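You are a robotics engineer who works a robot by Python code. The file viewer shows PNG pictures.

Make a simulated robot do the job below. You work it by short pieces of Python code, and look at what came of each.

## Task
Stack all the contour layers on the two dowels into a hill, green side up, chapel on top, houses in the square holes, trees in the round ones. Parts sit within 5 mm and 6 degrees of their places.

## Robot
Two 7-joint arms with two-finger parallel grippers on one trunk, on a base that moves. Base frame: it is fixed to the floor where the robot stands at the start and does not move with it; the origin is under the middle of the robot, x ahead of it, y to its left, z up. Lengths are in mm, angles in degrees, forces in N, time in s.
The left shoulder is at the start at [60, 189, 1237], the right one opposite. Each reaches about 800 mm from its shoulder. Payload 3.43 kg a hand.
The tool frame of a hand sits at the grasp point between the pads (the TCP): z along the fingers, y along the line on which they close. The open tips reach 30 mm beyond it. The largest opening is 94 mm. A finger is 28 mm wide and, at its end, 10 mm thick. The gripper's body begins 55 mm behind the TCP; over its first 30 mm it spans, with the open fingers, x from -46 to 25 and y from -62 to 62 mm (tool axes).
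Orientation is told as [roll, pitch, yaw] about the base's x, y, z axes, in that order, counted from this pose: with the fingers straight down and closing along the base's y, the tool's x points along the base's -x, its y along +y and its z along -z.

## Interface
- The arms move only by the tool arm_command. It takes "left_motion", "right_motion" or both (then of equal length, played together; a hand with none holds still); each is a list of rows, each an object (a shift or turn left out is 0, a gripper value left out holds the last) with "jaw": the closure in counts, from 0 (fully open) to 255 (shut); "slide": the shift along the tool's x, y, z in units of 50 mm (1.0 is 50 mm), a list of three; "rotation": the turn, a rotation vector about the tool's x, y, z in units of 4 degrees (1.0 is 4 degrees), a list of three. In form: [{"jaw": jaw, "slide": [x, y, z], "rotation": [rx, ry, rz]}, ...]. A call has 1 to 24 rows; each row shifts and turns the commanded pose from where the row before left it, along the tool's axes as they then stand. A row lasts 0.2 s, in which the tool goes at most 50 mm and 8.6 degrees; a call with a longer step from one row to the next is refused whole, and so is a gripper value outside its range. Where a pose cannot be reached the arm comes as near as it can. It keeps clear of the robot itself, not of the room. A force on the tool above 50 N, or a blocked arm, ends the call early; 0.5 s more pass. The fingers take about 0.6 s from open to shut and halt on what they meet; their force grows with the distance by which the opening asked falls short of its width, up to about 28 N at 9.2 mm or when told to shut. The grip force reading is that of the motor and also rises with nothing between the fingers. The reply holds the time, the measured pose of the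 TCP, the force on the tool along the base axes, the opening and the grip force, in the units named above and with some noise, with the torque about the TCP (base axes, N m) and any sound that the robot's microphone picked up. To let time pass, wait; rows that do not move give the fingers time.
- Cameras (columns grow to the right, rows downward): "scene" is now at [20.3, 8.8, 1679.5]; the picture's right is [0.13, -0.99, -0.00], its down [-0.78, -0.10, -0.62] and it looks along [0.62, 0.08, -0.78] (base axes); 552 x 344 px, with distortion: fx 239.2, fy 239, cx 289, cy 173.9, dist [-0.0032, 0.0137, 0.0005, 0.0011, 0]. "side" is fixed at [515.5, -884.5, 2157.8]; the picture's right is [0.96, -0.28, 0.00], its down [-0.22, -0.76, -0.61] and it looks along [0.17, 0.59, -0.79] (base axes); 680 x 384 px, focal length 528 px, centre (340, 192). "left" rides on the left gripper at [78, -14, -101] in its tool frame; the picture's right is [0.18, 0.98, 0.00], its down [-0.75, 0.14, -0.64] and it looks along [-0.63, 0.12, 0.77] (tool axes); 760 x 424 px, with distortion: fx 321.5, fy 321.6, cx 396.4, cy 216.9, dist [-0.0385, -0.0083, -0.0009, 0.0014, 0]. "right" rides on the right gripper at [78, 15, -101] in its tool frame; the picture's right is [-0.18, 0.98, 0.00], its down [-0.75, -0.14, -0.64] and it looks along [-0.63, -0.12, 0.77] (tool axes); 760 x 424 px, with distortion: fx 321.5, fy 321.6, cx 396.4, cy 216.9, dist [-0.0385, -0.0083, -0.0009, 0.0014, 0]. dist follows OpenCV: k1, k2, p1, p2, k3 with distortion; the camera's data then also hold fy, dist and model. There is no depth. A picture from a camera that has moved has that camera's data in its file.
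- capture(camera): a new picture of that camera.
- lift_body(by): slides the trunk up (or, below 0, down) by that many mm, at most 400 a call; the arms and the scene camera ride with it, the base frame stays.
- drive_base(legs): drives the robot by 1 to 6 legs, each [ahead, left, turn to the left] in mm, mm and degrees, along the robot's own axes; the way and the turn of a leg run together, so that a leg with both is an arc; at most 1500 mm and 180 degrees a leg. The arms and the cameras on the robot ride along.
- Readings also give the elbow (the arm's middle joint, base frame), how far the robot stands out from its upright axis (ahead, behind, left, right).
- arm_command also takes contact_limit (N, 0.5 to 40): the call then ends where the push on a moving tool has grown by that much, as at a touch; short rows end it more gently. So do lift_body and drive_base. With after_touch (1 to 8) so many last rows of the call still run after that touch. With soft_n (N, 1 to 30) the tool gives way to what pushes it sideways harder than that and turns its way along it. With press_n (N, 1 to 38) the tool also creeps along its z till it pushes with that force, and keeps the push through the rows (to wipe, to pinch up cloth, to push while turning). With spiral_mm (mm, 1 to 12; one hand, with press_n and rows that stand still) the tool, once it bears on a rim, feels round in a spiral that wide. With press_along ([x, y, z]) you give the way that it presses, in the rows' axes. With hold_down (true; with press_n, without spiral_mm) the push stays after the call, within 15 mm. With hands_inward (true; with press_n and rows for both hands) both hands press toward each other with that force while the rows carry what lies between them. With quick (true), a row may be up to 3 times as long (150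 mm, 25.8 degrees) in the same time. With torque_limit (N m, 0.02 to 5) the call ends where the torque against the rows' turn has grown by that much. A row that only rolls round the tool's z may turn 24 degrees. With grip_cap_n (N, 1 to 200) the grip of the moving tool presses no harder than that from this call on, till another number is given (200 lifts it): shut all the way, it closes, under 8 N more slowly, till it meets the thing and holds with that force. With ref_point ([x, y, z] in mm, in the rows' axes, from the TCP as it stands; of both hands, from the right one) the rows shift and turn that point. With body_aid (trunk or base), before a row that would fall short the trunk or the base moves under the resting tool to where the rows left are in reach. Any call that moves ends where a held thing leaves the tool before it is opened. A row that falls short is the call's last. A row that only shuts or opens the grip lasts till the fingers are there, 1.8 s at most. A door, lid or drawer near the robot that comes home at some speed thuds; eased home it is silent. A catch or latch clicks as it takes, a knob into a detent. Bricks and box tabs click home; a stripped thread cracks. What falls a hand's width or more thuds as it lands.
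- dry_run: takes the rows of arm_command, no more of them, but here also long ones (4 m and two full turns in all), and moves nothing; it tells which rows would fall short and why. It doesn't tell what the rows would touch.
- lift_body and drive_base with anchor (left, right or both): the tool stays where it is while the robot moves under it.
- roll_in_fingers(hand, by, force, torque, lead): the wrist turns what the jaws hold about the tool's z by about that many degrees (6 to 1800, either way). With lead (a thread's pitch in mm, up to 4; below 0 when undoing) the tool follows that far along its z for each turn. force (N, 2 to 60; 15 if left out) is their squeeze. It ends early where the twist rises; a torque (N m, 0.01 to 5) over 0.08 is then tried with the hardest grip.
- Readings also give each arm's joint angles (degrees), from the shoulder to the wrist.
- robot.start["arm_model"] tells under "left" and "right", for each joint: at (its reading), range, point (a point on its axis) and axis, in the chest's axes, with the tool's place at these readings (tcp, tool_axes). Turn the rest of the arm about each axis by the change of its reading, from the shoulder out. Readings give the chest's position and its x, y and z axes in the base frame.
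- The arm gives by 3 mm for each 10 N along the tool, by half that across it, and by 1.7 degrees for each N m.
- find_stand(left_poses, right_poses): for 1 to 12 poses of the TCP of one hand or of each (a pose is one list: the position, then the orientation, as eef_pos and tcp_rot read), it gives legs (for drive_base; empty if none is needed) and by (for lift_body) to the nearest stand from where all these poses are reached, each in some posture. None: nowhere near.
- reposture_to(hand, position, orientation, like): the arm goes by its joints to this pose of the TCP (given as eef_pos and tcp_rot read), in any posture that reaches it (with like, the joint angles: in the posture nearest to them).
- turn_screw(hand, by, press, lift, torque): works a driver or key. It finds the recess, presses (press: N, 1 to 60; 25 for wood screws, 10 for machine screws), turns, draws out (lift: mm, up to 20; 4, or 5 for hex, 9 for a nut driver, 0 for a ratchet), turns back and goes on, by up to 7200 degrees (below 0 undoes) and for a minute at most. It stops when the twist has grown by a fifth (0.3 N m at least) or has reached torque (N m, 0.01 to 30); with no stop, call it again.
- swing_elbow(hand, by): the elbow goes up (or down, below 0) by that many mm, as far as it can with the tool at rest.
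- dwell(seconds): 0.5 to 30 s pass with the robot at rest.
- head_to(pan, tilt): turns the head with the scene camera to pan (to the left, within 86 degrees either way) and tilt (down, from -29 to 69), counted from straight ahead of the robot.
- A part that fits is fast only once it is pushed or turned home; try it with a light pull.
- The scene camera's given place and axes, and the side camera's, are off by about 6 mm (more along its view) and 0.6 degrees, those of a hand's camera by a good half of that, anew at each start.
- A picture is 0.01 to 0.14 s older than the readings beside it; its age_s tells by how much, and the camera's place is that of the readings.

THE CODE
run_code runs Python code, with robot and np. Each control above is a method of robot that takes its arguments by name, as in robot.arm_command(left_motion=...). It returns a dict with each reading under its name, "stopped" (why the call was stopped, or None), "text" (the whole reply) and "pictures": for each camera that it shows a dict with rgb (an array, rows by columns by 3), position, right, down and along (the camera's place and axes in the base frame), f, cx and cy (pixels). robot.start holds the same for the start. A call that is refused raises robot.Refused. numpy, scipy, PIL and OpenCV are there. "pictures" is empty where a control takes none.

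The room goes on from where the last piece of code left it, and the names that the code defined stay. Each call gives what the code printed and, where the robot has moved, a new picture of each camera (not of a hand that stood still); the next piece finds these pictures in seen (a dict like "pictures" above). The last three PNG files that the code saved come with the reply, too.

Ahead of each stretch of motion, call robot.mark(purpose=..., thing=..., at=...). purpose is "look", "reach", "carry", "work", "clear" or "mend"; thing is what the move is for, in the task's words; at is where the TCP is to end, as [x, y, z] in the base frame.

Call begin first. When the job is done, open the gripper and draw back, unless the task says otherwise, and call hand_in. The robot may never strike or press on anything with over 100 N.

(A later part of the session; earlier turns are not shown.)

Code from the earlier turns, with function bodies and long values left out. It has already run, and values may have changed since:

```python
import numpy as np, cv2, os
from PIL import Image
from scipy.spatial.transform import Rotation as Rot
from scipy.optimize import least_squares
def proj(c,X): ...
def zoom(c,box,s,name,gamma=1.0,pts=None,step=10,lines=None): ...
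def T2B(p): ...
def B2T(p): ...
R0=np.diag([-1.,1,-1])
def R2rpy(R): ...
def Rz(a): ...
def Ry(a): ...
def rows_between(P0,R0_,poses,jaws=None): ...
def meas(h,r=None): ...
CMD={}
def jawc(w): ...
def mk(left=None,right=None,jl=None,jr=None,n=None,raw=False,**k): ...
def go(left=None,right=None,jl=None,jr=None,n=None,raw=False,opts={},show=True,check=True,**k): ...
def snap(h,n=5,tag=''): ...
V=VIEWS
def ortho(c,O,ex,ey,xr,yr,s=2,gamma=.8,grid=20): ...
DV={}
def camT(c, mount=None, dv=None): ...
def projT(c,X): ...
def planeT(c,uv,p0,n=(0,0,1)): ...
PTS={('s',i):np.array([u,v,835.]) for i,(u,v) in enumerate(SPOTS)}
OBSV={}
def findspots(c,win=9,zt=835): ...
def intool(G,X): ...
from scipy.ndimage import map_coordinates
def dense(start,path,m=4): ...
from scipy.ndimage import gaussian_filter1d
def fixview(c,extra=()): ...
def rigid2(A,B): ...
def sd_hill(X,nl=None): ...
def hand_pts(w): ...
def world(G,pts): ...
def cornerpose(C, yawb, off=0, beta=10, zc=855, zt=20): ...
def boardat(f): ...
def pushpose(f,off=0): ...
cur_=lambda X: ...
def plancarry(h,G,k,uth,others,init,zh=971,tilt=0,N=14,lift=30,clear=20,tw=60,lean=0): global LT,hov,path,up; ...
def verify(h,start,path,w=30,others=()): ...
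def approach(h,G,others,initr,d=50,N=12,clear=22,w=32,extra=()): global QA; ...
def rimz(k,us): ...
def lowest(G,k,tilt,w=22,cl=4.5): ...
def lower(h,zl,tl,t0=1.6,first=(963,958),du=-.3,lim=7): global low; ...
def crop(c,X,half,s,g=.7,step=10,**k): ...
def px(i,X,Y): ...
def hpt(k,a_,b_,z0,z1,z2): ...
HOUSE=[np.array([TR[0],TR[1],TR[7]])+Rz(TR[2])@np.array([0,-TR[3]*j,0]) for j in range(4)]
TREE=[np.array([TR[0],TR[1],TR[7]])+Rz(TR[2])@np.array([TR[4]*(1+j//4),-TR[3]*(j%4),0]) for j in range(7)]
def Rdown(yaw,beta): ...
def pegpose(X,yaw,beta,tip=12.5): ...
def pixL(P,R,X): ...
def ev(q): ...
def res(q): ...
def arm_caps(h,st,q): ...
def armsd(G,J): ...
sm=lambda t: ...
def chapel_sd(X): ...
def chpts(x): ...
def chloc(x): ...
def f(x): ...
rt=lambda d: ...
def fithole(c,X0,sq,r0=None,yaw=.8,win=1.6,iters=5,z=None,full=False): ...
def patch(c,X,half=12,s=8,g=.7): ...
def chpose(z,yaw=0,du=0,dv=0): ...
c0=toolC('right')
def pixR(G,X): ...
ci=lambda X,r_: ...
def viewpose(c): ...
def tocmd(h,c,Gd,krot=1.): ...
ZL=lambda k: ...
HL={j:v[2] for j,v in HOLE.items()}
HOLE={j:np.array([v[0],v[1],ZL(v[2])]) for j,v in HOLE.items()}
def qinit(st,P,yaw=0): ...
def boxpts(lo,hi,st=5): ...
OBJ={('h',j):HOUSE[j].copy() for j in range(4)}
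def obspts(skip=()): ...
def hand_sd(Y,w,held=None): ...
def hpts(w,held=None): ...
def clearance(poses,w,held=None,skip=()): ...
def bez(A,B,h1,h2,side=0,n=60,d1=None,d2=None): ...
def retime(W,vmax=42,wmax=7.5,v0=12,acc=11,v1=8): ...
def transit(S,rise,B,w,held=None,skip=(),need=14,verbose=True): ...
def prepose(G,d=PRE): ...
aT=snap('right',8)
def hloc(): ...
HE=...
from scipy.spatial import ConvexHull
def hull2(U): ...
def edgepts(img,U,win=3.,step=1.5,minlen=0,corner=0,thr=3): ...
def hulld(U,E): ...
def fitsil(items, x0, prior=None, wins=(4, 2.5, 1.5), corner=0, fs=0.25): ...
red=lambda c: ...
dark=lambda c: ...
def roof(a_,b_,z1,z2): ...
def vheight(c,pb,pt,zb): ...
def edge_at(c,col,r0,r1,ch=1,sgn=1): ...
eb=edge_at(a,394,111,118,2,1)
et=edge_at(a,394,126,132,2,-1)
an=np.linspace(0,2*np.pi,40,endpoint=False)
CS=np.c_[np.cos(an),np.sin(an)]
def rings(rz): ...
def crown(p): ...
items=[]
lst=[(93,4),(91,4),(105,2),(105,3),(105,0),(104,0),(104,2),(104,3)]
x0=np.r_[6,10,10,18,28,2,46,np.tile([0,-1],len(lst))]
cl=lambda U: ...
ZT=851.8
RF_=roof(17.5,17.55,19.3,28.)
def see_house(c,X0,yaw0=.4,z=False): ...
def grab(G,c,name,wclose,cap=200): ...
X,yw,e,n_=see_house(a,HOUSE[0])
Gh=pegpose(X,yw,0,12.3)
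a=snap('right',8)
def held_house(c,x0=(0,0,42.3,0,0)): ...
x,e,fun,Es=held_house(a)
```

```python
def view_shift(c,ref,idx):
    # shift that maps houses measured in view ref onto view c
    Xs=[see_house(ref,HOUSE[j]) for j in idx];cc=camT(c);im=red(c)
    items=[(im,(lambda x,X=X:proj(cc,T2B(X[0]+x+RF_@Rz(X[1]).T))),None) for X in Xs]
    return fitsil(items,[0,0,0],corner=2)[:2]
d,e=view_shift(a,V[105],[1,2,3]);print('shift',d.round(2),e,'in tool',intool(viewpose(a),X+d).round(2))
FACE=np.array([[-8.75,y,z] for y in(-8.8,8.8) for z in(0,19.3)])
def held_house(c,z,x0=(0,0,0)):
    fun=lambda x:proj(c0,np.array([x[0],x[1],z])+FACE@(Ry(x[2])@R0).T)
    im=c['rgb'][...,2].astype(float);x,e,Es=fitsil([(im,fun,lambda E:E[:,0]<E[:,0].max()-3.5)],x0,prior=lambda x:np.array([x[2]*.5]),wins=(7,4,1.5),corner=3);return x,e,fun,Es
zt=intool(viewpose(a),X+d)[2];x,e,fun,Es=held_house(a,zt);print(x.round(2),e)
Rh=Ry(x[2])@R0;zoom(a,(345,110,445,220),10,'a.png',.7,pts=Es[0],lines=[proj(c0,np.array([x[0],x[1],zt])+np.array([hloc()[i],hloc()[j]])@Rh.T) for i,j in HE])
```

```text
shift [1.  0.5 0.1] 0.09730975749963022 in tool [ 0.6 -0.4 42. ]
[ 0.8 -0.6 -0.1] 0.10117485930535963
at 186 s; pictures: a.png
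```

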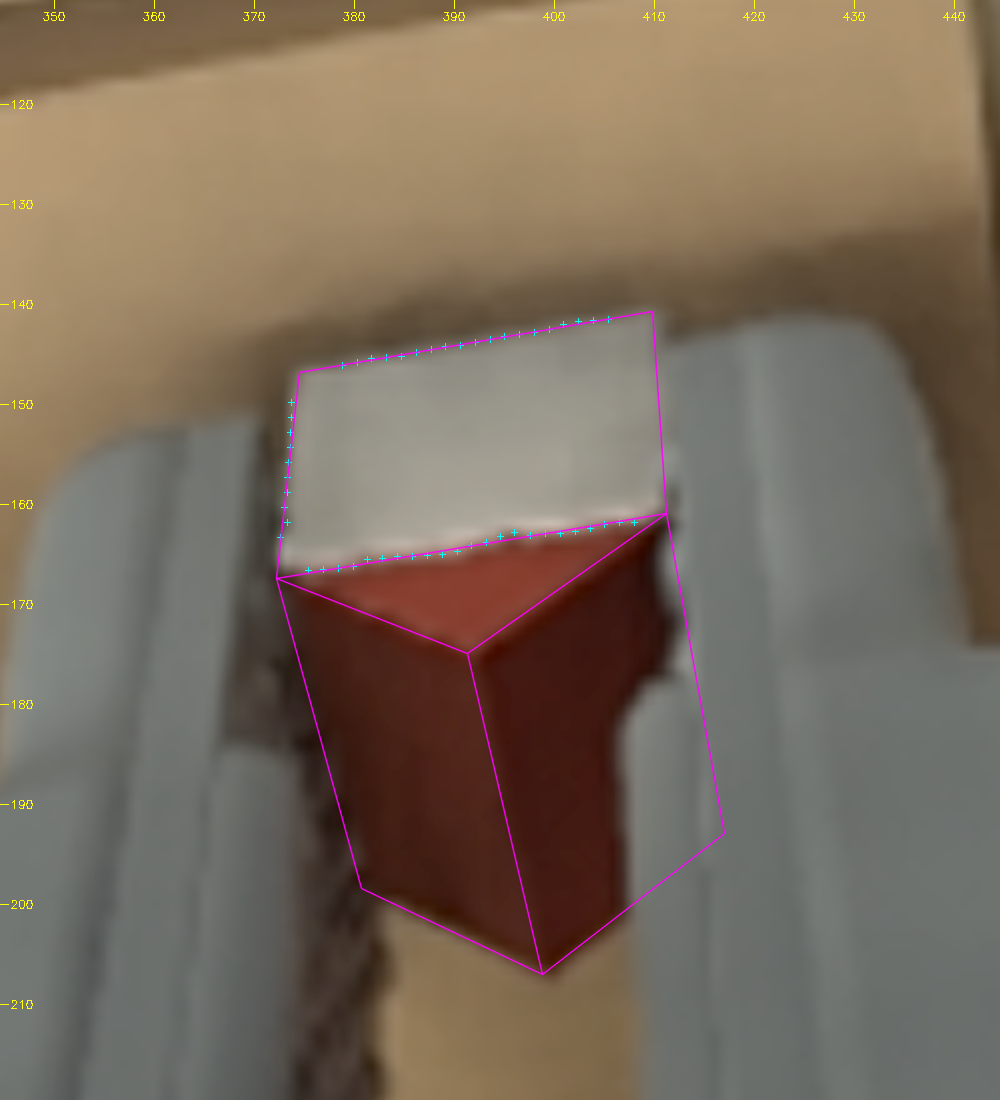

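```python
FACE=np.array([[-8.85,y,z] for y in(-9,9) for z in(0,19.3)])
x,e,fun,Es=held_house(a,42.);OT=(np.array([x[0],x[1],42.]),R0.copy());print(OT[0])
def objpose(X,yaw=1.1,dz=0):
    R=Rz(yaw)@OT[1].T;return X+[0,0,dz]-R@OT[0],R
for j in range(4):
    G=objpose(HOLE[j]);print(j,'hand-hill at seat, w18/w25',sd_hill(world(G,hpts(18))).min().round(1),sd_hill(world(G,hpts(25))).min().round(1),'objs',hand_sd((obspts()-G[0])@G[1],25).min().round(0))
for dz in (30,36,42): print(dz,pixR(objpose(HOLE[1],dz=dz),HOLE[1]+np.array([[5,0,0],[-5,0,0]])).round(0).tolist())
HOV=32
hv=objpose(HOLE[1],dz=HOV);path=transit(CMD['right'],16,hv,18,52,skip=[('h',0)],need=12);print([p[0].round(0).tolist() for p in path])
print(robot.dry_run(right_motion=rows_between(*CMD['right'],path))['text'])
```

```text
[ 0.7 -0.4 42. ]
0 hand-hill at seat, w18/w25 2.6 2.6 objs 49.0
1 hand-hill at seat, w18/w25 2.4 2.4 objs 87.0
2 hand-hill at seat, w18/w25 2.2 2.2 objs 128.0
3 hand-hill at seat, w18/w25 2.3 2.3 objs 115.0
30 [[397.0, 141.0], [394.0, 125.0]]
36 [[397.0, 136.0], [394.0, 121.0]]
42 [[397.0, 132.0], [394.0, 116.0]]
path [497.0, 20.0, 25.0, 0.0] rows 16 clear [-11.0, -0.0, 15.0, 26.0, 52.0, 43.0, 45.0, 39.0, 26.0, 20.0, 16.0, 16.0, 17.0, 19.0, 23.0, 20.0, 18.0]
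[[548.0, -470.0, 906.0], [553.0, -459.0, 921.0], [564.0, -431.0, 931.0], [578.0, -396.0, 940.0], [592.0, -360.0, 948.0], [607.0, -324.0, 954.0], [621.0, -289.0, 960.0], [636.0, -253.0, 965.0], [650.0, -217.0, 969.0], [664.0, -181.0, 973.0], [679.0, -145.0, 975.0], [694.0, -109.0, 977.0], [708.0, -72.0, 976.0], [720.0, -43.0, 973.0], [727.0, -26.0, 967.0], [729.0, -21.0, 962.0]]
every row is in reach
at 186 s; pictures: scene, side
```

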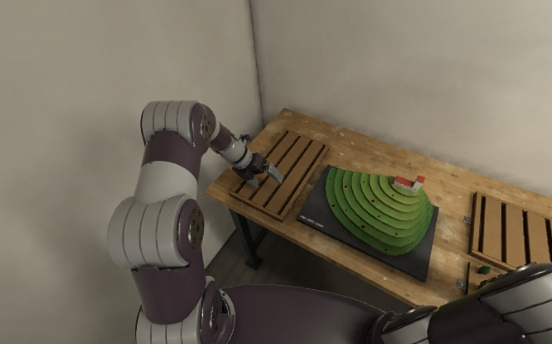

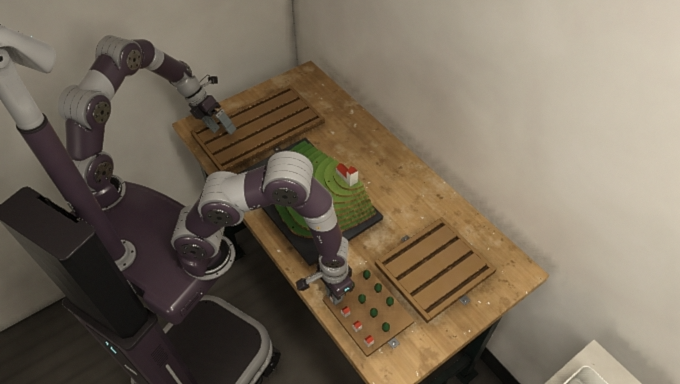

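```python
def transit(S,rise,B,w,held=None,skip=(),need=12,verbose=True,**k):
    A=(S[0]+[0,0,rise],S[1]);best=None
    for h1 in (8,20,35,50,70,95,120):
        for h2 in (0,10,25,45,70,100):
            for side in (0,30,-30,70):
                c=bez(A,B,h1,h2,side,n=30);P=np.array([p[0] for p in c]);L=np.linalg.norm(np.diff(P,axis=0),axis=1).sum()+abs(side)*.1
                if best is not None and L>=best[0]: continue
                cl_=clearance(c,w,held,skip);d0=np.linalg.norm((P-P[0])[:,:2],axis=1)[:,None];d1=np.linalg.norm((P-P[-1])[:,:2],axis=1)[:,None]
                req=np.minimum(need,np.minimum(cl_[0]-.3+d0*.5,cl_[-1]-.3+d1*.5))
                if (cl_>=req).all(): best=(L,h1,h2,side)
    W=[S]+bez(A,B,*best[1:]);path=retime(W,**k);P_,R_=dense(S,path,3);cl_=clearance(list(zip(P_,R_)),w,held,skip).min(1)
    if verbose: print('path',np.round(best).tolist(),'rows',len(path),'clear',[int(round(cl_[i:i+3].min())) for i in range(1,len(cl_),3)])
    return path
HOV=34
def carry_peg(key,j,name,yaw=1.1,w=18):
    global a,hv
    hv=objpose(HOLE[j],yaw,HOV);path=transit(CMD['right'],22,hv,w,OT[0][2]+10,skip=[key],v0=6,acc=7)
    robot.mark(purpose='carry',thing=name,at=list(T2B(objpose(HOLE[j],yaw)[0])))
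    r=go(raw=True,right=path);OBJ.pop(key,None);a=snap('right',8);return r
r=carry_peg(('h',0),1,'house');print(a['id'])
Xh,dia,e,yw=fithole(a,HOLE[1],True);print(Xh,dia,e,yw);x,e,fun,Es=held_house(a,42.);print(x,e)
sqr=lambda X,s,yw:X+np.array([[1,1,0],[1,-1,0],[-1,-1,0],[-1,1,0],[1,1,0]])*s/2@Rz(yw).T
zoom(a,(345,100,445,210),10,'a.png',.7,pts=Es[0],lines=[projT(a,sqr(Xh,dia,yw))])
b=snap('left',8);uv=projT(b,[HOLE[1]+[0,0,30]])[0];zoom(b,(uv[0]-45,uv[1]-40,uv[0]+45,uv[1]+40),11,'b.png',.7)
```

```text
path [493.0, 8.0, 25.0, 0.0] rows 17 clear [-9, -1, 11, 19, 29, 41, 38, 34, 23, 17, 14, 14, 17, 18, 24, 22, 20]
t 190.8 stopped: None
  left [584.2 225.9 946. ] [  29.1    7.6 -160.5] F [-0.9  0.2 -0.3] T [-0.02, -0.0, -0.04] w 94.0 0.1 q [9.9, 29.0, 34.1, 81.1, 45.1, 44.9, 130.3]
  right [730.8 -19.  963.5] [-0.1  0.1  1.1] F [-0.1 -0.3 -0.4] T [0.01, -0.03, 0.02] w 17.3 28.3 q [-8.1, 47.7, 1.9, 83.1, 0.0, 47.4, 29.1]
  > right joints allow a turn about the tool's z of: [140.0, -200.0]
  chest [213.0, -40.4, 1144.4]
   right rows 17 meas-cmd [ 1.9  1.6 -0.4] [-0.1, 0.1, 0.0]
108
[728.8 -24.  887.9] 10.031843802829385 0.08088541882815788 1.7309116168885343
[ 0.6 -0.3 -0.2] 0.10287088466602547
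at 191 s; pictures: scene, right, side, a.png, b.png
```

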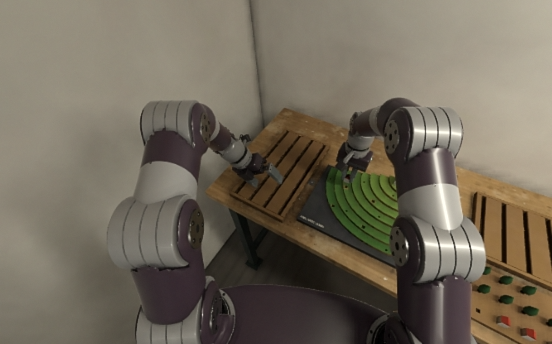

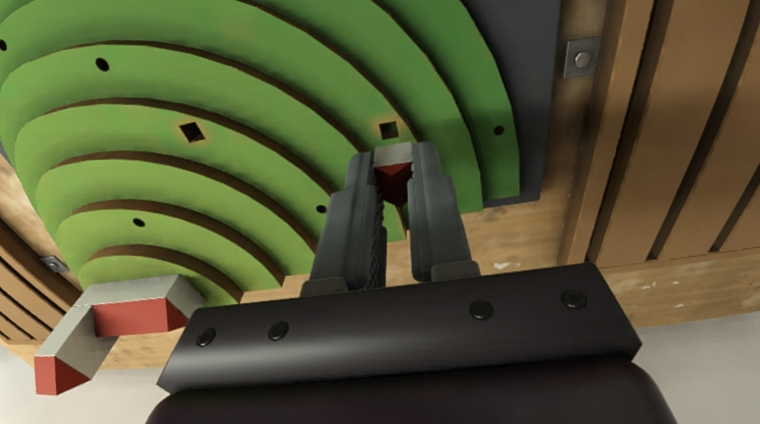

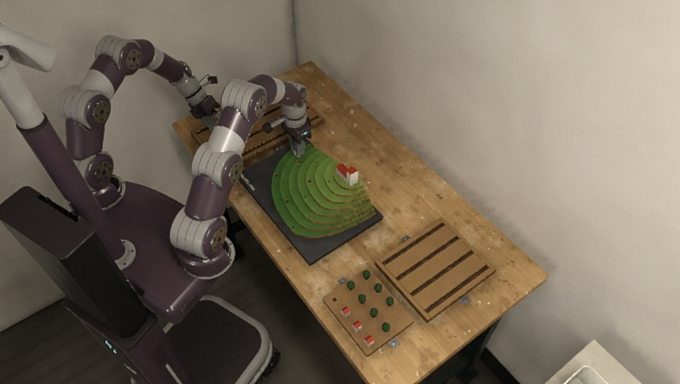

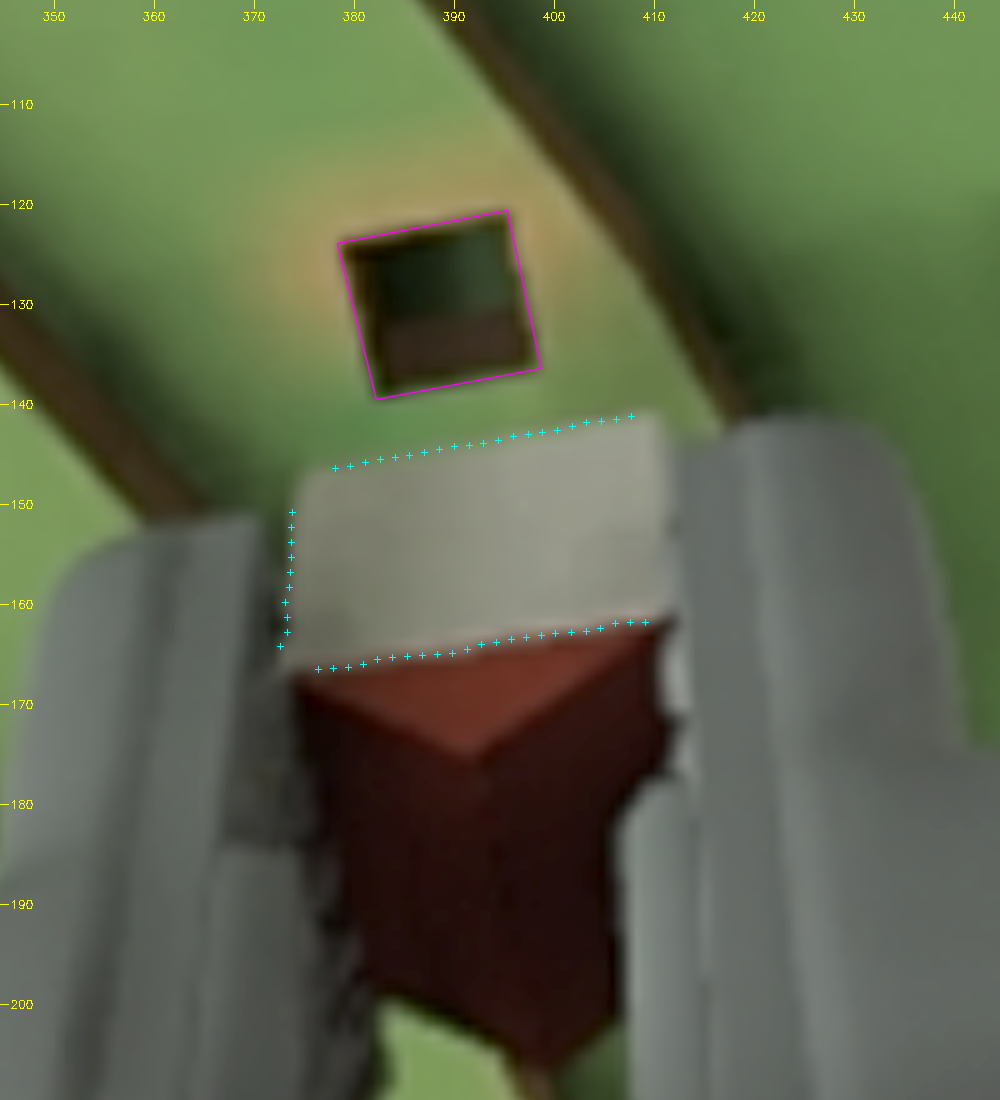

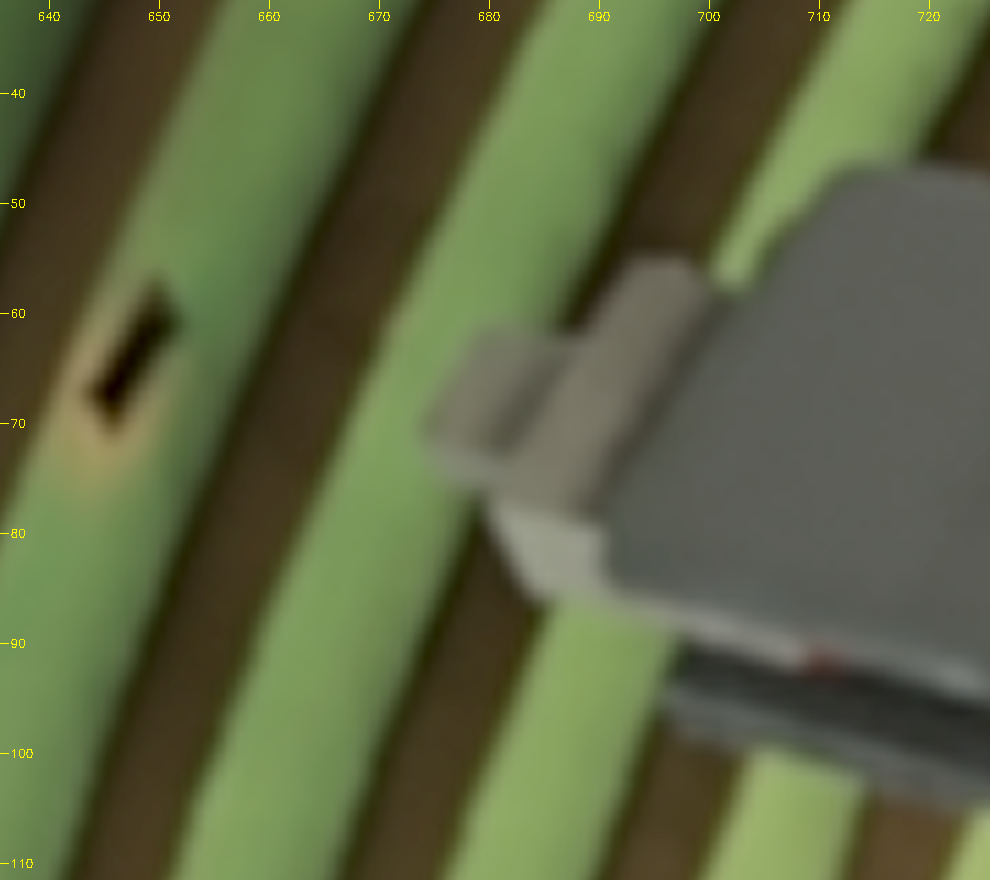

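```python
HOBS={};FREE=set(range(11))
def hole_obs(c,off=(0,0,0),tol=5,show=False):
    H,W=c['rgb'].shape[:2];cc=camT(c);out={}
    for j in FREE:
        X0=HOLE[j]+off;uv=projT(c,[X0])[0]
        if not(14<uv[0]<W-14 and 12<uv[1]<H-12) or (T2B(X0)-cc['position'])@cc['along']<50: continue
        # coarse: darkest blob nearby
        g=ortho(cc,(0,0,X0[2]),(1,0,0),(0,1,0),(X0[0]-12,X0[0]+12),(X0[1]-12,X0[1]+12),2,1,grid=0)[:48,:48].astype(float);s_=g[...,1]-.35*g[...,0]
        sg=4.5 if j<4 else 3;dg=gaussian_filter(s_,sg)-gaussian_filter(s_,sg*2.2);m=int(24-2*tol);sub=dg[m:48-m,m:48-m];iy,ix=np.unravel_index(sub.argmin(),sub.shape)
        X1=np.array([X0[0]-12+(ix+m)/2,X0[1]+12-(iy+m)/2,X0[2]])
        try: X,dia,e,yw=fithole(c,X1,j<4,r0=5 if j<4 else 3.25)
        except Exception: continue
        an_=np.arange(0,6.28,.4);rg=(8.3 if j<4 else 5.3);q=projT(c,X+rg*np.c_[np.cos(an_),np.sin(an_),0*an_]).round().astype(int);q=np.clip(q,0,[W-1,H-1]);px_=c['rgb'][q[:,1],q[:,0]].astype(float);green=np.mean(px_[:,1]>px_[:,2]*1.3)
        ok=e<.16 and abs(dia-(10 if j<4 else 6.4))<.9 and np.linalg.norm(X-X0)<tol+1 and green>.85
        if show: print('  ',c['id'],j,X.round(1).tolist(),round(dia,2),round(e,2),round(green,2),ok)
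        if ok: out[j]=projT(c,[X])[0];HOBS[c['id'],j]=out[j]
    return out
from scipy.ndimage import gaussian_filter
for i in (90,92,94,95,97,99,101,104,105,108): print(i,sorted(hole_obs(V[i],tol=6)))
def holeBA():
    global HOLE,ZL
    ids=sorted({k[0] for k in HOBS});d0={i:DV.get(i,np.zeros(6)).copy() for i in ids}
    def unpack(x): return {j:np.r_[x[2*j:2*j+2],x[22]+x[23]*HL[j]] for j in range(11)},{i:x[24+6*n:30+6*n] for n,i in enumerate(ids)}
    def f(x):
        Hh,D=unpack(x);r=[]
        for i in ids:
            js=[k[1] for k in HOBS if k[0]==i];e=(proj(camT(V[i],None,D[i]),T2B(np.array([Hh[j] for j in js])))-np.array([HOBS[i,j] for j in js]))/(.15 if V[i]['name']=='right' else .4);r+=list(e.ravel())
            ks=[k for k in OBSV if k[0]==i]
            if ks: r+=list(((proj(camT(V[i],None,D[i]),T2B(np.array([PTS[k[1]] for k in ks])))-np.array([OBSV[k] for k in ks]))/.5).ravel())
            r+=list(D[i]/np.r_[1.,1.,.7,[.1]*3])
        return np.r_[r,(x[22]-857.6)/1.,(x[23]-10.05)/.15,(x[:22]-x0[:22])/6]
    x0=np.r_[np.array([HOLE[j][:2] for j in range(11)]).ravel(),857.6,10.1,np.concatenate([d0[i] for i in ids])]
    s=least_squares(f,x0,loss='soft_l1',f_scale=1.5);HOLE,D=unpack(s.x);DV.update(D);z0,t=s.x[22:24];ZL=lambda k:z0+t*k
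    print('z0,t',s.x[22:24].round(2),'rms',s.fun.std().round(2));print({j:X.round(1).tolist() for j,X in HOLE.items()});print({i:D[i].round(1).tolist() for i in ids})
holeBA()
```

```text
90 [0, 4, 5]
92 [0, 2, 4, 7, 8]
94 [0, 2, 3, 4, 7, 8]
95 [0, 1, 4, 6, 7, 9]
97 [3, 4, 7, 9, 10]
99 [0, 3, 4, 7, 9, 10]
101 [0, 3, 4, 7, 9, 10]
104 [9, 10]
105 []
108 [0, 1, 4, 6, 7]
z0,t [859.  10.] rms 0.56
{0: [702.1, -123.4, 909.1], 1: [728.5, -22.9, 889.1], 2: [646.0, -11.8, 869.1], 3: [615.2, -126.9, 879.1], 4: [740.3, -171.7, 929.1], 5: [763.4, -71.2, 909.1], 6: [749.3, 45.5, 869.1], 7: [662.5, -157.7, 899.1], 8: [644.1, -59.3, 879.1], 9: [636.5, -223.4, 889.1], 10: [582.0, -212.2, 869.1]}
{90: [-0.9, -1.5, -0.0, -0.0, 0.0, 0.0], 92: [-0.4, -0.3, -0.5, -0.0, -0.0, -0.0], 94: [-0.1, -0.7, -0.5, 0.0, 0.0, -0.1], 95: [-0.2, -0.1, 0.2, -0.0, 0.0, -0.0], 97: [1.4, -0.1, 0.2, 0.0, 0.0, -0.1], 99: [1.0, 0.9, 0.4, 0.0, 0.0, -0.1], 101: [0.9, 0.6, -0.1, 0.0, 0.0, -0.0], 104: [0.1, 1.2, 0.0, -0.0, 0.0, -0.0], 108: [0.3, 0.8, -0.0, 0.0, 0.0, 0.0]}
at 191 s; pictures: none, as the robot has not moved
```

```python
_sdh=sd_hill
def sd_hill(X,nl=None): return _sdh(X-np.array([0,0,1.6]),nl)
def locate(c,show=True):
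    i=c['id'];DV.pop(i,None);o=hole_obs(c,tol=4.5);js=sorted(o)
    try: findspots(c)
    except Exception: pass
    ks=[k for k in OBSV if k[0]==i]
    def f(d):
        cc=camT(c,None,d);r=list(((proj(cc,T2B(np.array([HOLE[j] for j in js])))-np.array([o[j] for j in js]))/.17).ravel()) if js else []
        if ks: r+=list(((proj(cc,T2B(np.array([PTS[k[1]] for k in ks])))-np.array([OBSV[k] for k in ks]))/.7).ravel())
        return np.r_[r,(d-[.5,.5,0,0,0,0])/np.r_[1.,1.,.7,[.1]*3]]
    s=least_squares(f,np.zeros(6),loss='soft_l1',f_scale=1.5);DV[i]=s.x
    if show: print('  view',i,'holes',js,'spots',len(ks),s.x.round(2).tolist(),'rms',s.fun.std().round(2))
    return o
def pegoff(c,X):
    P,R=viewpose(c);Ro=R@OT[1];tip=P+R@OT[0]+Ro@[0,0,-7.5];return (tip-X+[0,0,7.5]).round(2),np.round(R2rpy(Ro@R0),2)
def near(c,X,yaw,dz=11.5):
    T_=tocmd('right',c,objpose(X,yaw,dz),.7);P0=CMD['right'][0];D=T_[0]-P0;print('correction',D.round(1))
    return go(raw=True,right=[(P0+D*[fx,fx,fz],T_[1]) for fx,fz in((.7,.3),(1,.75),(1,1))])
OT=(np.array([.62,-.33,42.]),R0.copy())
Xt=planeT(a,[HOBS[108,1]],HOLE[1][2])[0];print(Xt,pegoff(a,Xt))
r=near(a,Xt,1.2);a=snap('right',8);locate(a);print(pegoff(a,Xt))
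b=snap('left',8);zoom(b,(uv[0]-65,uv[1]-40,uv[0]+25,uv[1]+40),11,'b.png',.7)
```

```text
[728.5 -22.9 889.1] (array([ 1.3,  4.1, 32.7]), array([-0. ,  0.2,  1.1]))
correction [ -1.5  -4.1 -21.2]
t 191.9 stopped: None
  left [584.2 225.8 946.1] [  29.1    7.6 -160.5] F [-0.6 -0.8  0.1] T [0.01, 0.05, -0.01] w 94.0 0.1 q [9.9, 29.0, 34.1, 81.1, 45.1, 44.9, 130.2]
  right [728.5 -23.5 941.7] [0.1 0.  1.1] F [ 0.1 -0.4 -0.2] T [0.01, -0.0, 0.0] w 17.3 28.0 q [-7.7, 48.6, 3.5, 84.1, 0.0, 43.6, 28.7]
  > right joints allow a turn about the tool's z of: [140.0, -200.0]
  chest [213.0, -40.5, 1144.4]
   right rows 3 meas-cmd [ 1.   1.3 -1. ] [0.07, 0.11, -0.08]
  view 110 holes [0, 4, 6, 7] spots 0 [0.53, 0.64, -0.05, 0.05, -0.02, -0.05] rms 0.22
(array([-0.1, -1.2, 10.7]), array([ 0.1, -0.1,  1.1]))
at 192 s; pictures: scene, right, side, b.png
```

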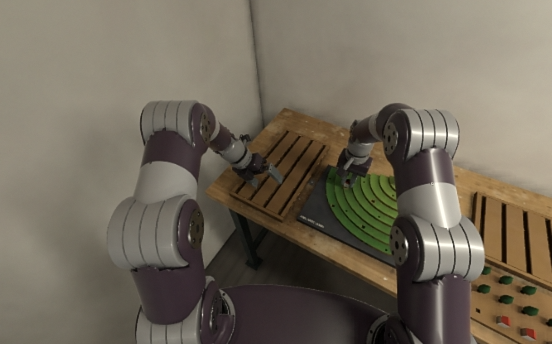

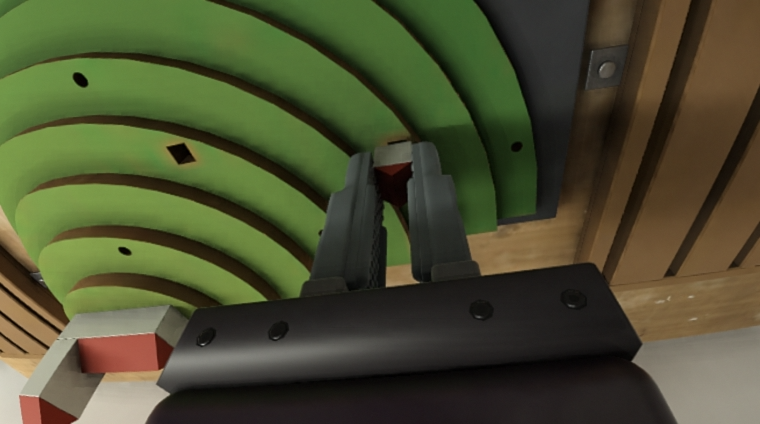

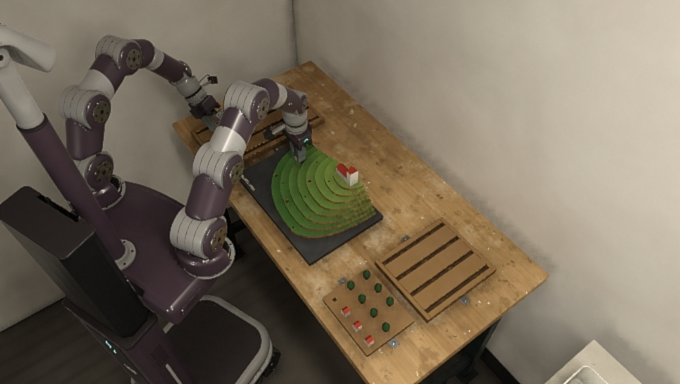

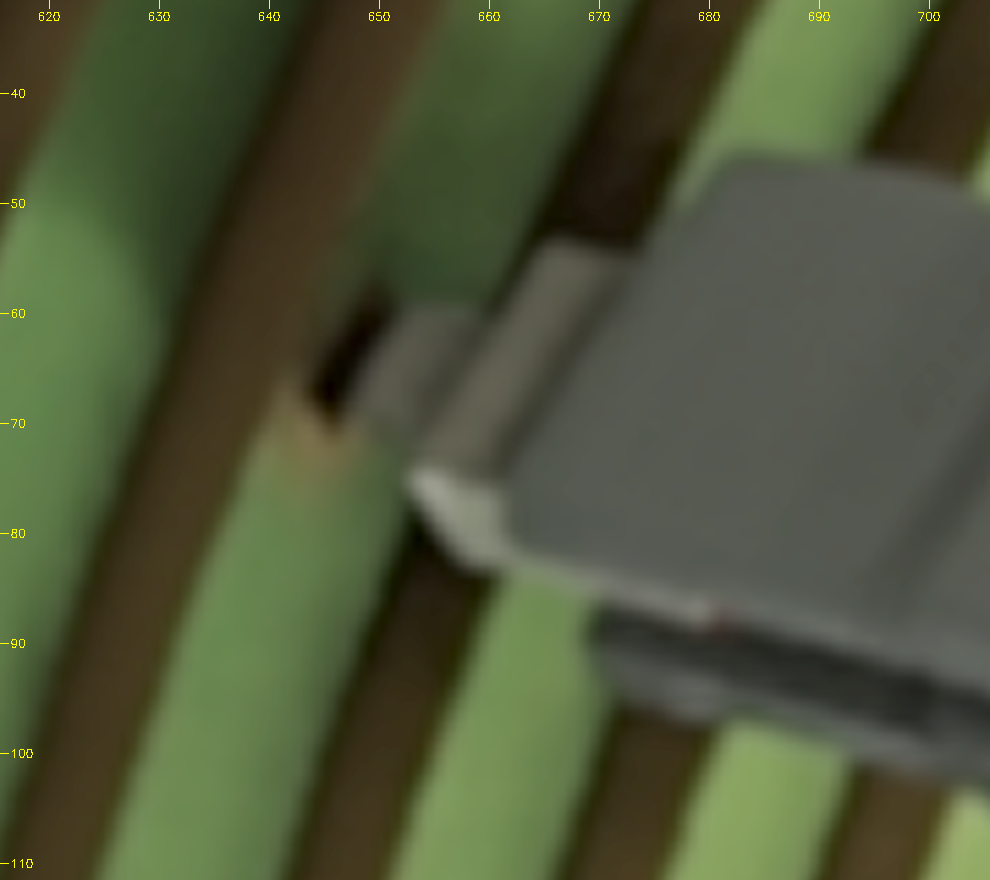

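```python
def insert(c,X,lim=5,extra=1.5):
    global a
    off,_=pegoff(c,X);P0,Rc_=CMD['right'];z0=meas('right')[0][2];h=off[2]
    w=[(P0+[-off[0],-off[1],-dz],Rc_) for dz in (min(1,max(h-9,0)),h-6.5,h-2.5,h+extra)]
    r=go(raw=True,right=w,opts=dict(contact_limit=lim),show=False);print('stopped:',(r['stopped'] or '')[:30],'sank',round(z0-meas('right')[0][2],1),'of',h,'F',B2T(r['right_force']).round(1),'w',r['right_grip_width'],[l for l in r['text'].split('\n') if 'sound' in l or 'click' in l])
    a=snap('right',8);locate(a);print(pegoff(a,X));return r
r=insert(a,Xt)
b=snap('left',8);zoom(b,(uv[0]-65,uv[1]-40,uv[0]+25,uv[1]+40),11,'b.png',.7)
```

```text
stopped:  sank 10.6 of 10.74 F [-0.3 -0.3  2. ] w 17.3 []
  view 112 holes [0, 4, 6, 7] spots 0 [0.07, 0.41, -0.57, 0.01, -0.02, -0.04] rms 0.34
(array([ 0. ,  0.4, -0.8]), array([ 0.1, -0. ,  1.1]))
at 193 s; pictures: scene, right, side, b.png
```

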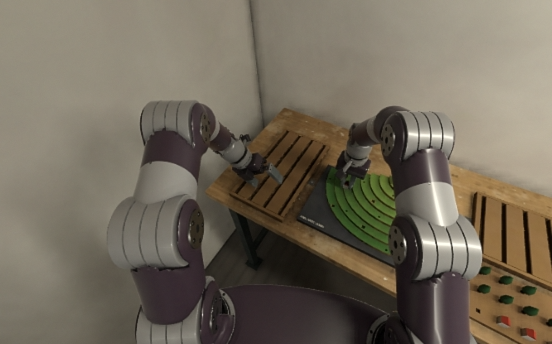

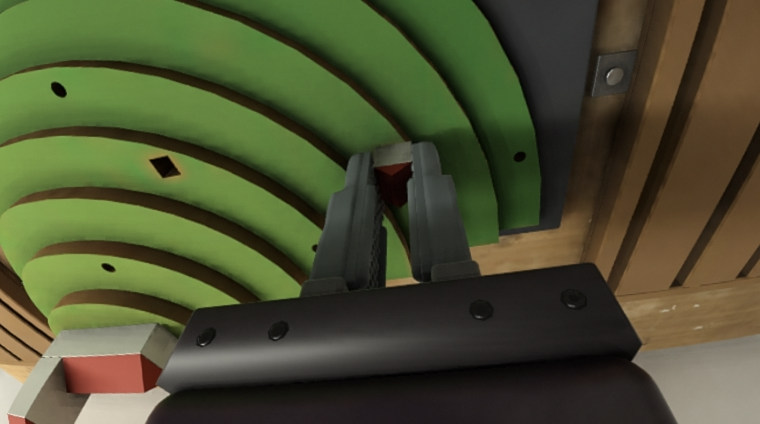

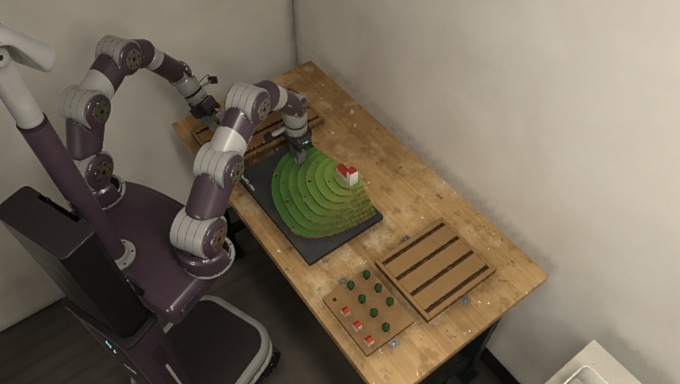

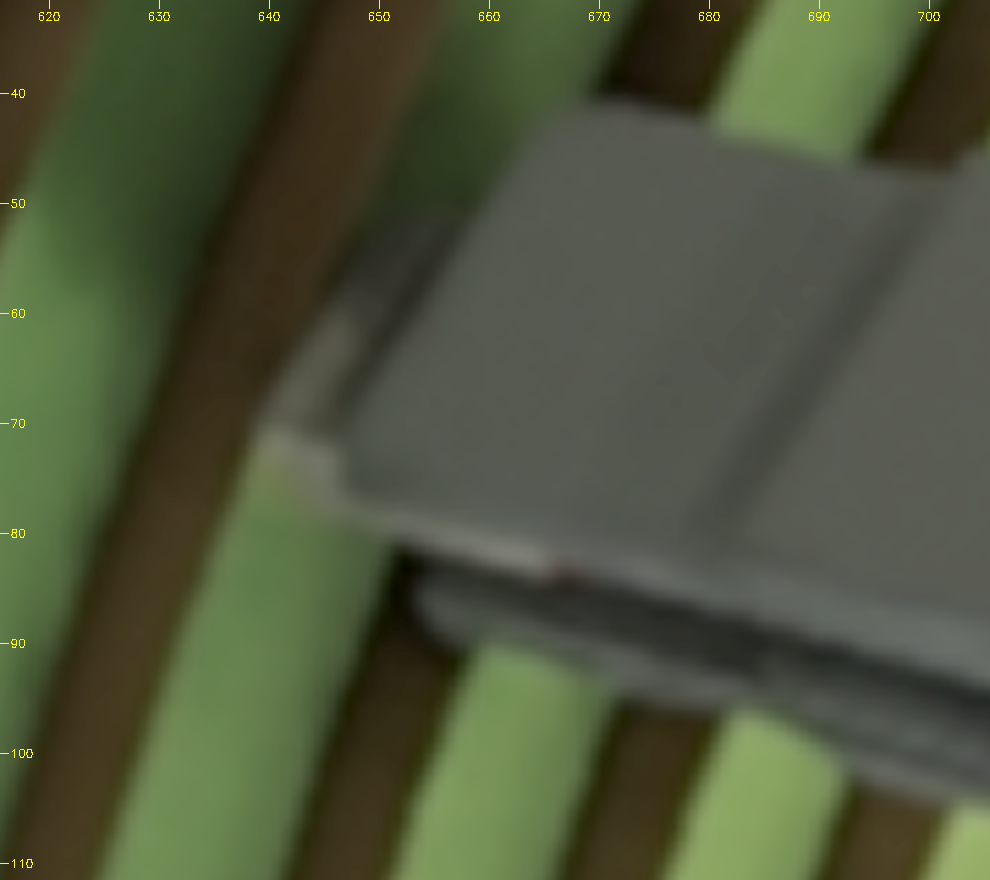

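```python
def leave(name,G,wrel,rise,wopen,nxt,skip):
    global a
    S=CMD['right'];path=transit(S,rise,prepose(G),wrel,None,v0=9,acc=10);robot.mark(purpose='clear',thing=name,at=list(T2B(S[0]+[0,0,rise])))
    path=[S]+path;j=[jawc(wrel)]+[None]*(len(path)-1);j[len(path)//2]=jawc(wopen)
    m,_=mk(right=path,jr=j,raw=True);d=robot.dry_run(**m)['text']
    if 'every' not in d: print(d);return None
    r=go(raw=True,right=path,jr=j,check=False,show=False);print('stopped',r['stopped'],'q',r['right_joint angles'],'t',r['time']);a=snap('right',8);return r
def take_house(j):
    global a,OT
    X,yw,e,n_=see_house(a,HOUSE[j]);print('house',X.round(1),round(yw,1),round(e,2),n_)
    if e>.2 or np.linalg.norm(X-HOUSE[j])>4: return False
    r=grab(pegpose(X,yw,0,12.3),a,'house',26);a=snap('right',8);zt=intool(viewpose(a),X)
    x,e,fun,Es=held_house(a,zt[2]);OT=(np.array([x[0],x[1],zt[2]]),R0.copy());print('in tool',zt.round(2),x.round(2),round(e,2))
    zoom(a,(345,110,445,220),7,'a.png',.7,pts=Es[0],lines=[proj(c0,OT[0]+np.array([hloc()[i],hloc()[k]])@R0.T) for i,k in HE]);return 16.5<r['right_grip_width']<18.2
OBJ['h',0]=HOLE[1].copy();FREE.discard(1)
r=leave('house',pegpose(HOUSE[1],.4,0,12.3),26,20,32,'house',())
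b=snap('left',8);zoom(b,(uv[0]-65,uv[1]-40,uv[0]+25,uv[1]+40),9,'b.png',.7)
if r and r['stopped'] is None: print(take_house(1))
```

```text
path [536.0, 20.0, 0.0, -30.0] rows 17 clear [3, 7, 11, 23, 23, 23, 23, 30, 32, 43, 59, 59, 33, 27, 29, 27, 28]
stopped None q [69.2, 27.3, 16.5, 112.9, -0.1, 23.1, -47.6] t 197.6
house [ 550.6 -518.7  851.8] 0.1 0.12 69
correction [  0.6  -0.7 -41.5]
t 199.3 stopped: None
  left [583.8 224.4 946.1] [  29.1    7.6 -160.5] F [-0.3  0.6 -0.7] T [0.04, 0.02, -0.02] w 94.0 0.1 q [9.9, 29.3, 34.0, 80.8, 45.0, 45.0, 130.4]
  right [ 549.  -517.6  894.9] [-0.   0.3  0.1] F [-0.2  0.7  0.1] T [-0.01, 0.01, 0.04] w 16.9 28.7 q [69.1, 33.0, 19.2, 110.1, -0.5, 17.8, -46.6]
  > right joints allow a turn about the tool's z of: [220.0, -120.0]
  chest [214.3, -40.1, 1144.9]
   right rows 5 meas-cmd [-0.4  1.6  0.3] [-0.05, 0.29, 0.02]
in tool [-1.3 -0.9 42.2] [-0.1 -0.4 -0.1] 0.1
True
at 199 s; pictures: scene, right, side, b.png, a.png
```

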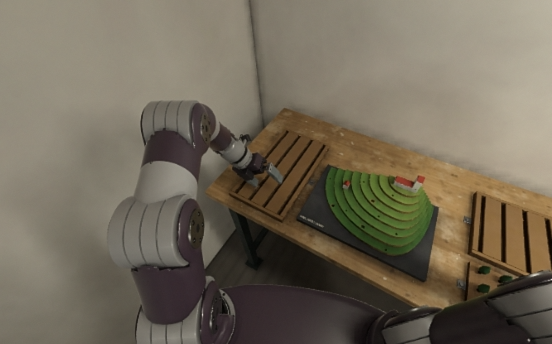

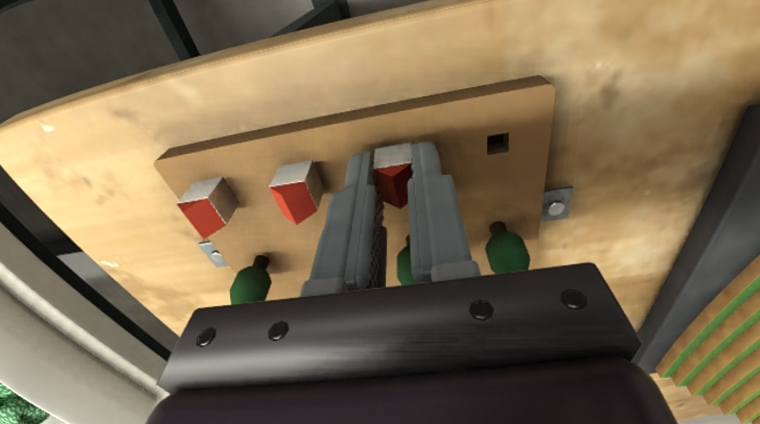

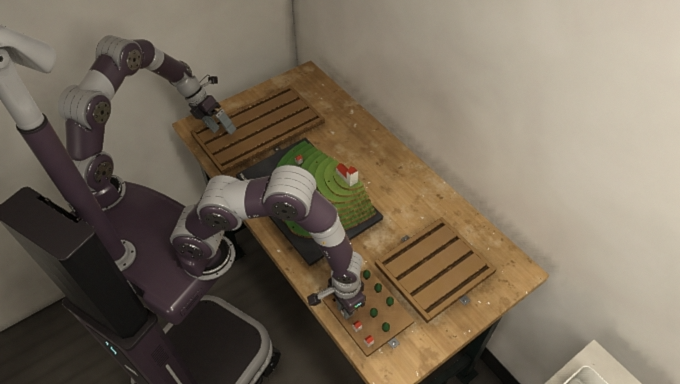

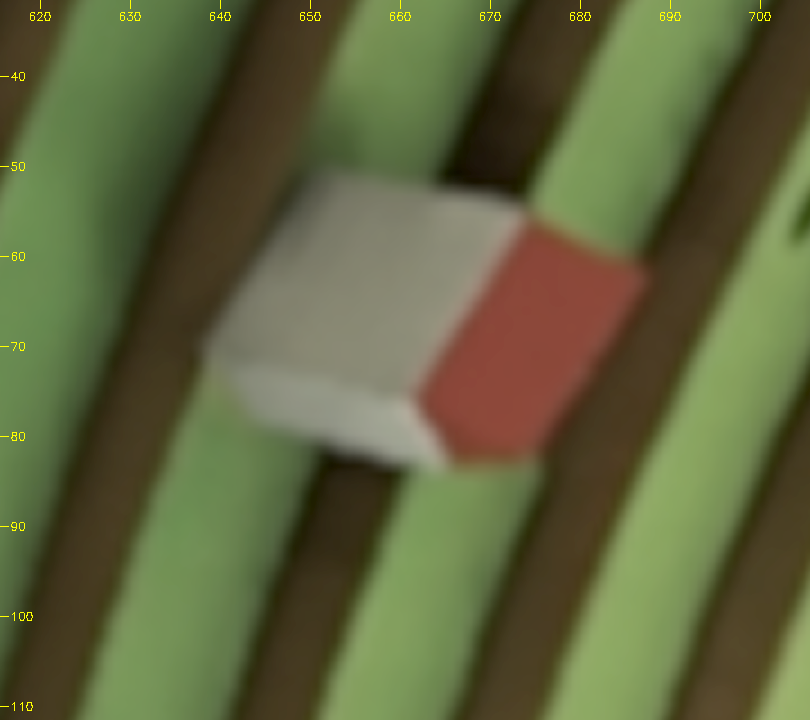

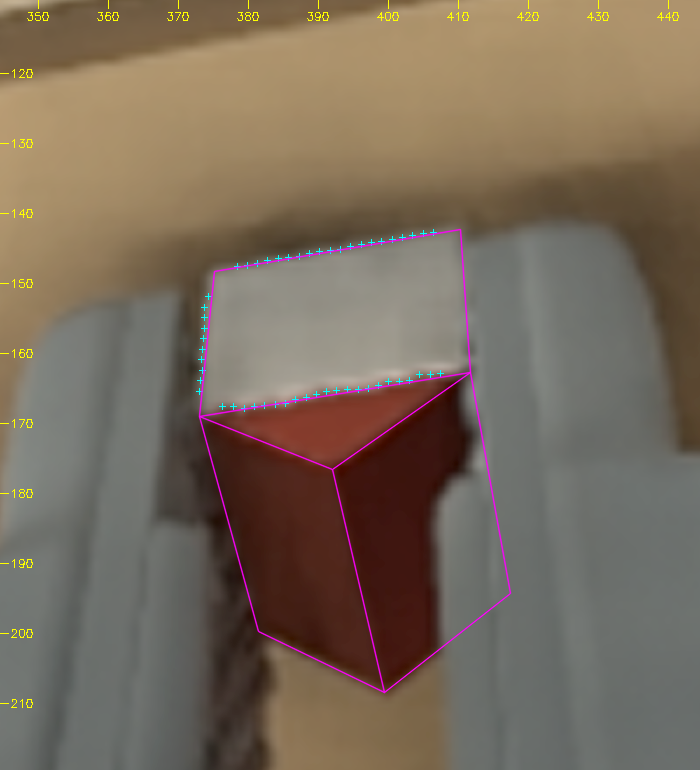

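```python
def put_house(k,j):
    global a,OT,Xt
    r=carry_peg(('h',k),j,'house')
    if r is None or r['stopped']: return False
    o=locate(a);x,e,fun,Es=held_house(a,OT[0][2]);print('held',x.round(2),round(e,2));OT=(np.array([x[0],x[1],OT[0][2]]),R0.copy())
    if j not in o or e>.2: return False
    Xt=planeT(a,[o[j]],HOLE[j][2])[0];yw=fithole(a,Xt,True)[3];print('hole',Xt.round(1),'map',HOLE[j].round(1),'yaw',round(yw,1),pegoff(a,Xt))
    r=near(a,Xt,1.2);a=snap('right',8);FREE.discard(j);locate(a);off,_=pegoff(a,Xt);print('off',off)
    if np.linalg.norm(off[:2])>2.2 or not 8.5<off[2]<14: return False
    r=insert(a,Xt);ok=pegoff(a,Xt)[0][2]<1.5
    if ok: OBJ['h',k]=HOLE[j].copy()
    return ok
def side(j,name='b.png',dz=15):
    global b
    b=snap('left',8);uv=projT(b,[HOLE[j]+[0,0,dz]])[0];zoom(b,(uv[0]-45,uv[1]-35,uv[0]+45,uv[1]+35),9,name,.7)
print(put_house(1,2));side(2)
```

```text
path [523.0, 8.0, 25.0, 0.0] rows 18 clear [-10, -1, 10, 17, 21, 26, 40, 33, 36, 23, 20, 18, 18, 19, 20, 24, 20, 17]
t 204.0 stopped: None
  left [583.1 225.7 946.7] [  29.1    7.6 -160.5] F [-0.2  0.2 -0.2] T [-0.01, 0.01, -0.01] w 94.0 0.0 q [9.9, 29.1, 34.1, 81.0, 45.1, 44.9, 130.3]
  right [648.3 -10.  945.5] [-0.1  0.1  1.1] F [0.1 0.7 0.8] T [0.01, -0.0, 0.02] w 16.9 28.7 q [-14.8, 35.8, 12.7, 96.1, 0.0, 35.5, 35.9]
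  > right joints allow a turn about the tool's z of: [130.0, -200.0]
  chest [212.6, -39.5, 1144.5]
   right rows 18 meas-cmd [2.5 1.3 0.3] [-0.1, 0.1, 0.0]
  view 117 holes [0, 2, 3, 6, 7, 8, 9, 10] spots 1 [0.33, 0.72, -0.12, 0.03, 0.02, 0.0] rms 0.34
held [-0.3 -0.4 -0.3] 0.1
hole [646.1 -11.8 869.1] map [646.  -11.8 869.1] yaw 1.7 (array([ 2.4,  1.6, 34.5]), array([-0.1,  0.2,  1.1]))
correction [ -2.6  -1.7 -23. ]
t 205.1 stopped: None
  left [583.1 225.7 946.7] [  29.1    7.6 -160.5] F [-0.4  0.  -0.1] T [-0.02, -0.0, 0.01] w 94.0 0.1 q [9.9, 29.1, 34.1, 81.0, 45.1, 44.9, 130.3]
  right [645.2 -12.2 922.3] [-0.1  0.   1.1] F [-0.7 -0.6  0.1] T [0.01, -0.01, 0.01] w 16.9 27.8 q [-14.8, 37.7, 14.4, 96.1, 0.0, 31.8, 35.8]
  > right joints allow a turn about the tool's z of: [130.0, -200.0]
  chest [212.6, -39.5, 1144.5]
   right rows 3 meas-cmd [1.9 0.9 0.1] [-0.16, 0.11, -0.08]
  view 118 holes [0, 3, 6, 7, 8, 9] spots 2 [0.24, 0.25, 0.31, -0.03, 0.06, 0.02] rms 0.47
off [-0.6 -0.8 10.9]
stopped:  sank 11.8 of 10.9 F [ 1.9 -0.3  0.5] w 16.9 []
  view 119 holes [3, 7, 8, 9] spots 1 [-0.15, 1.44, 0.15, -0.07, 0.05, 0.01] rms 0.53
(array([ 0.1,  0.3, -1.1]), array([-0.1, -0. ,  1.1]))
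True
at 206 s; pictures: scene, right, side, b.png
```

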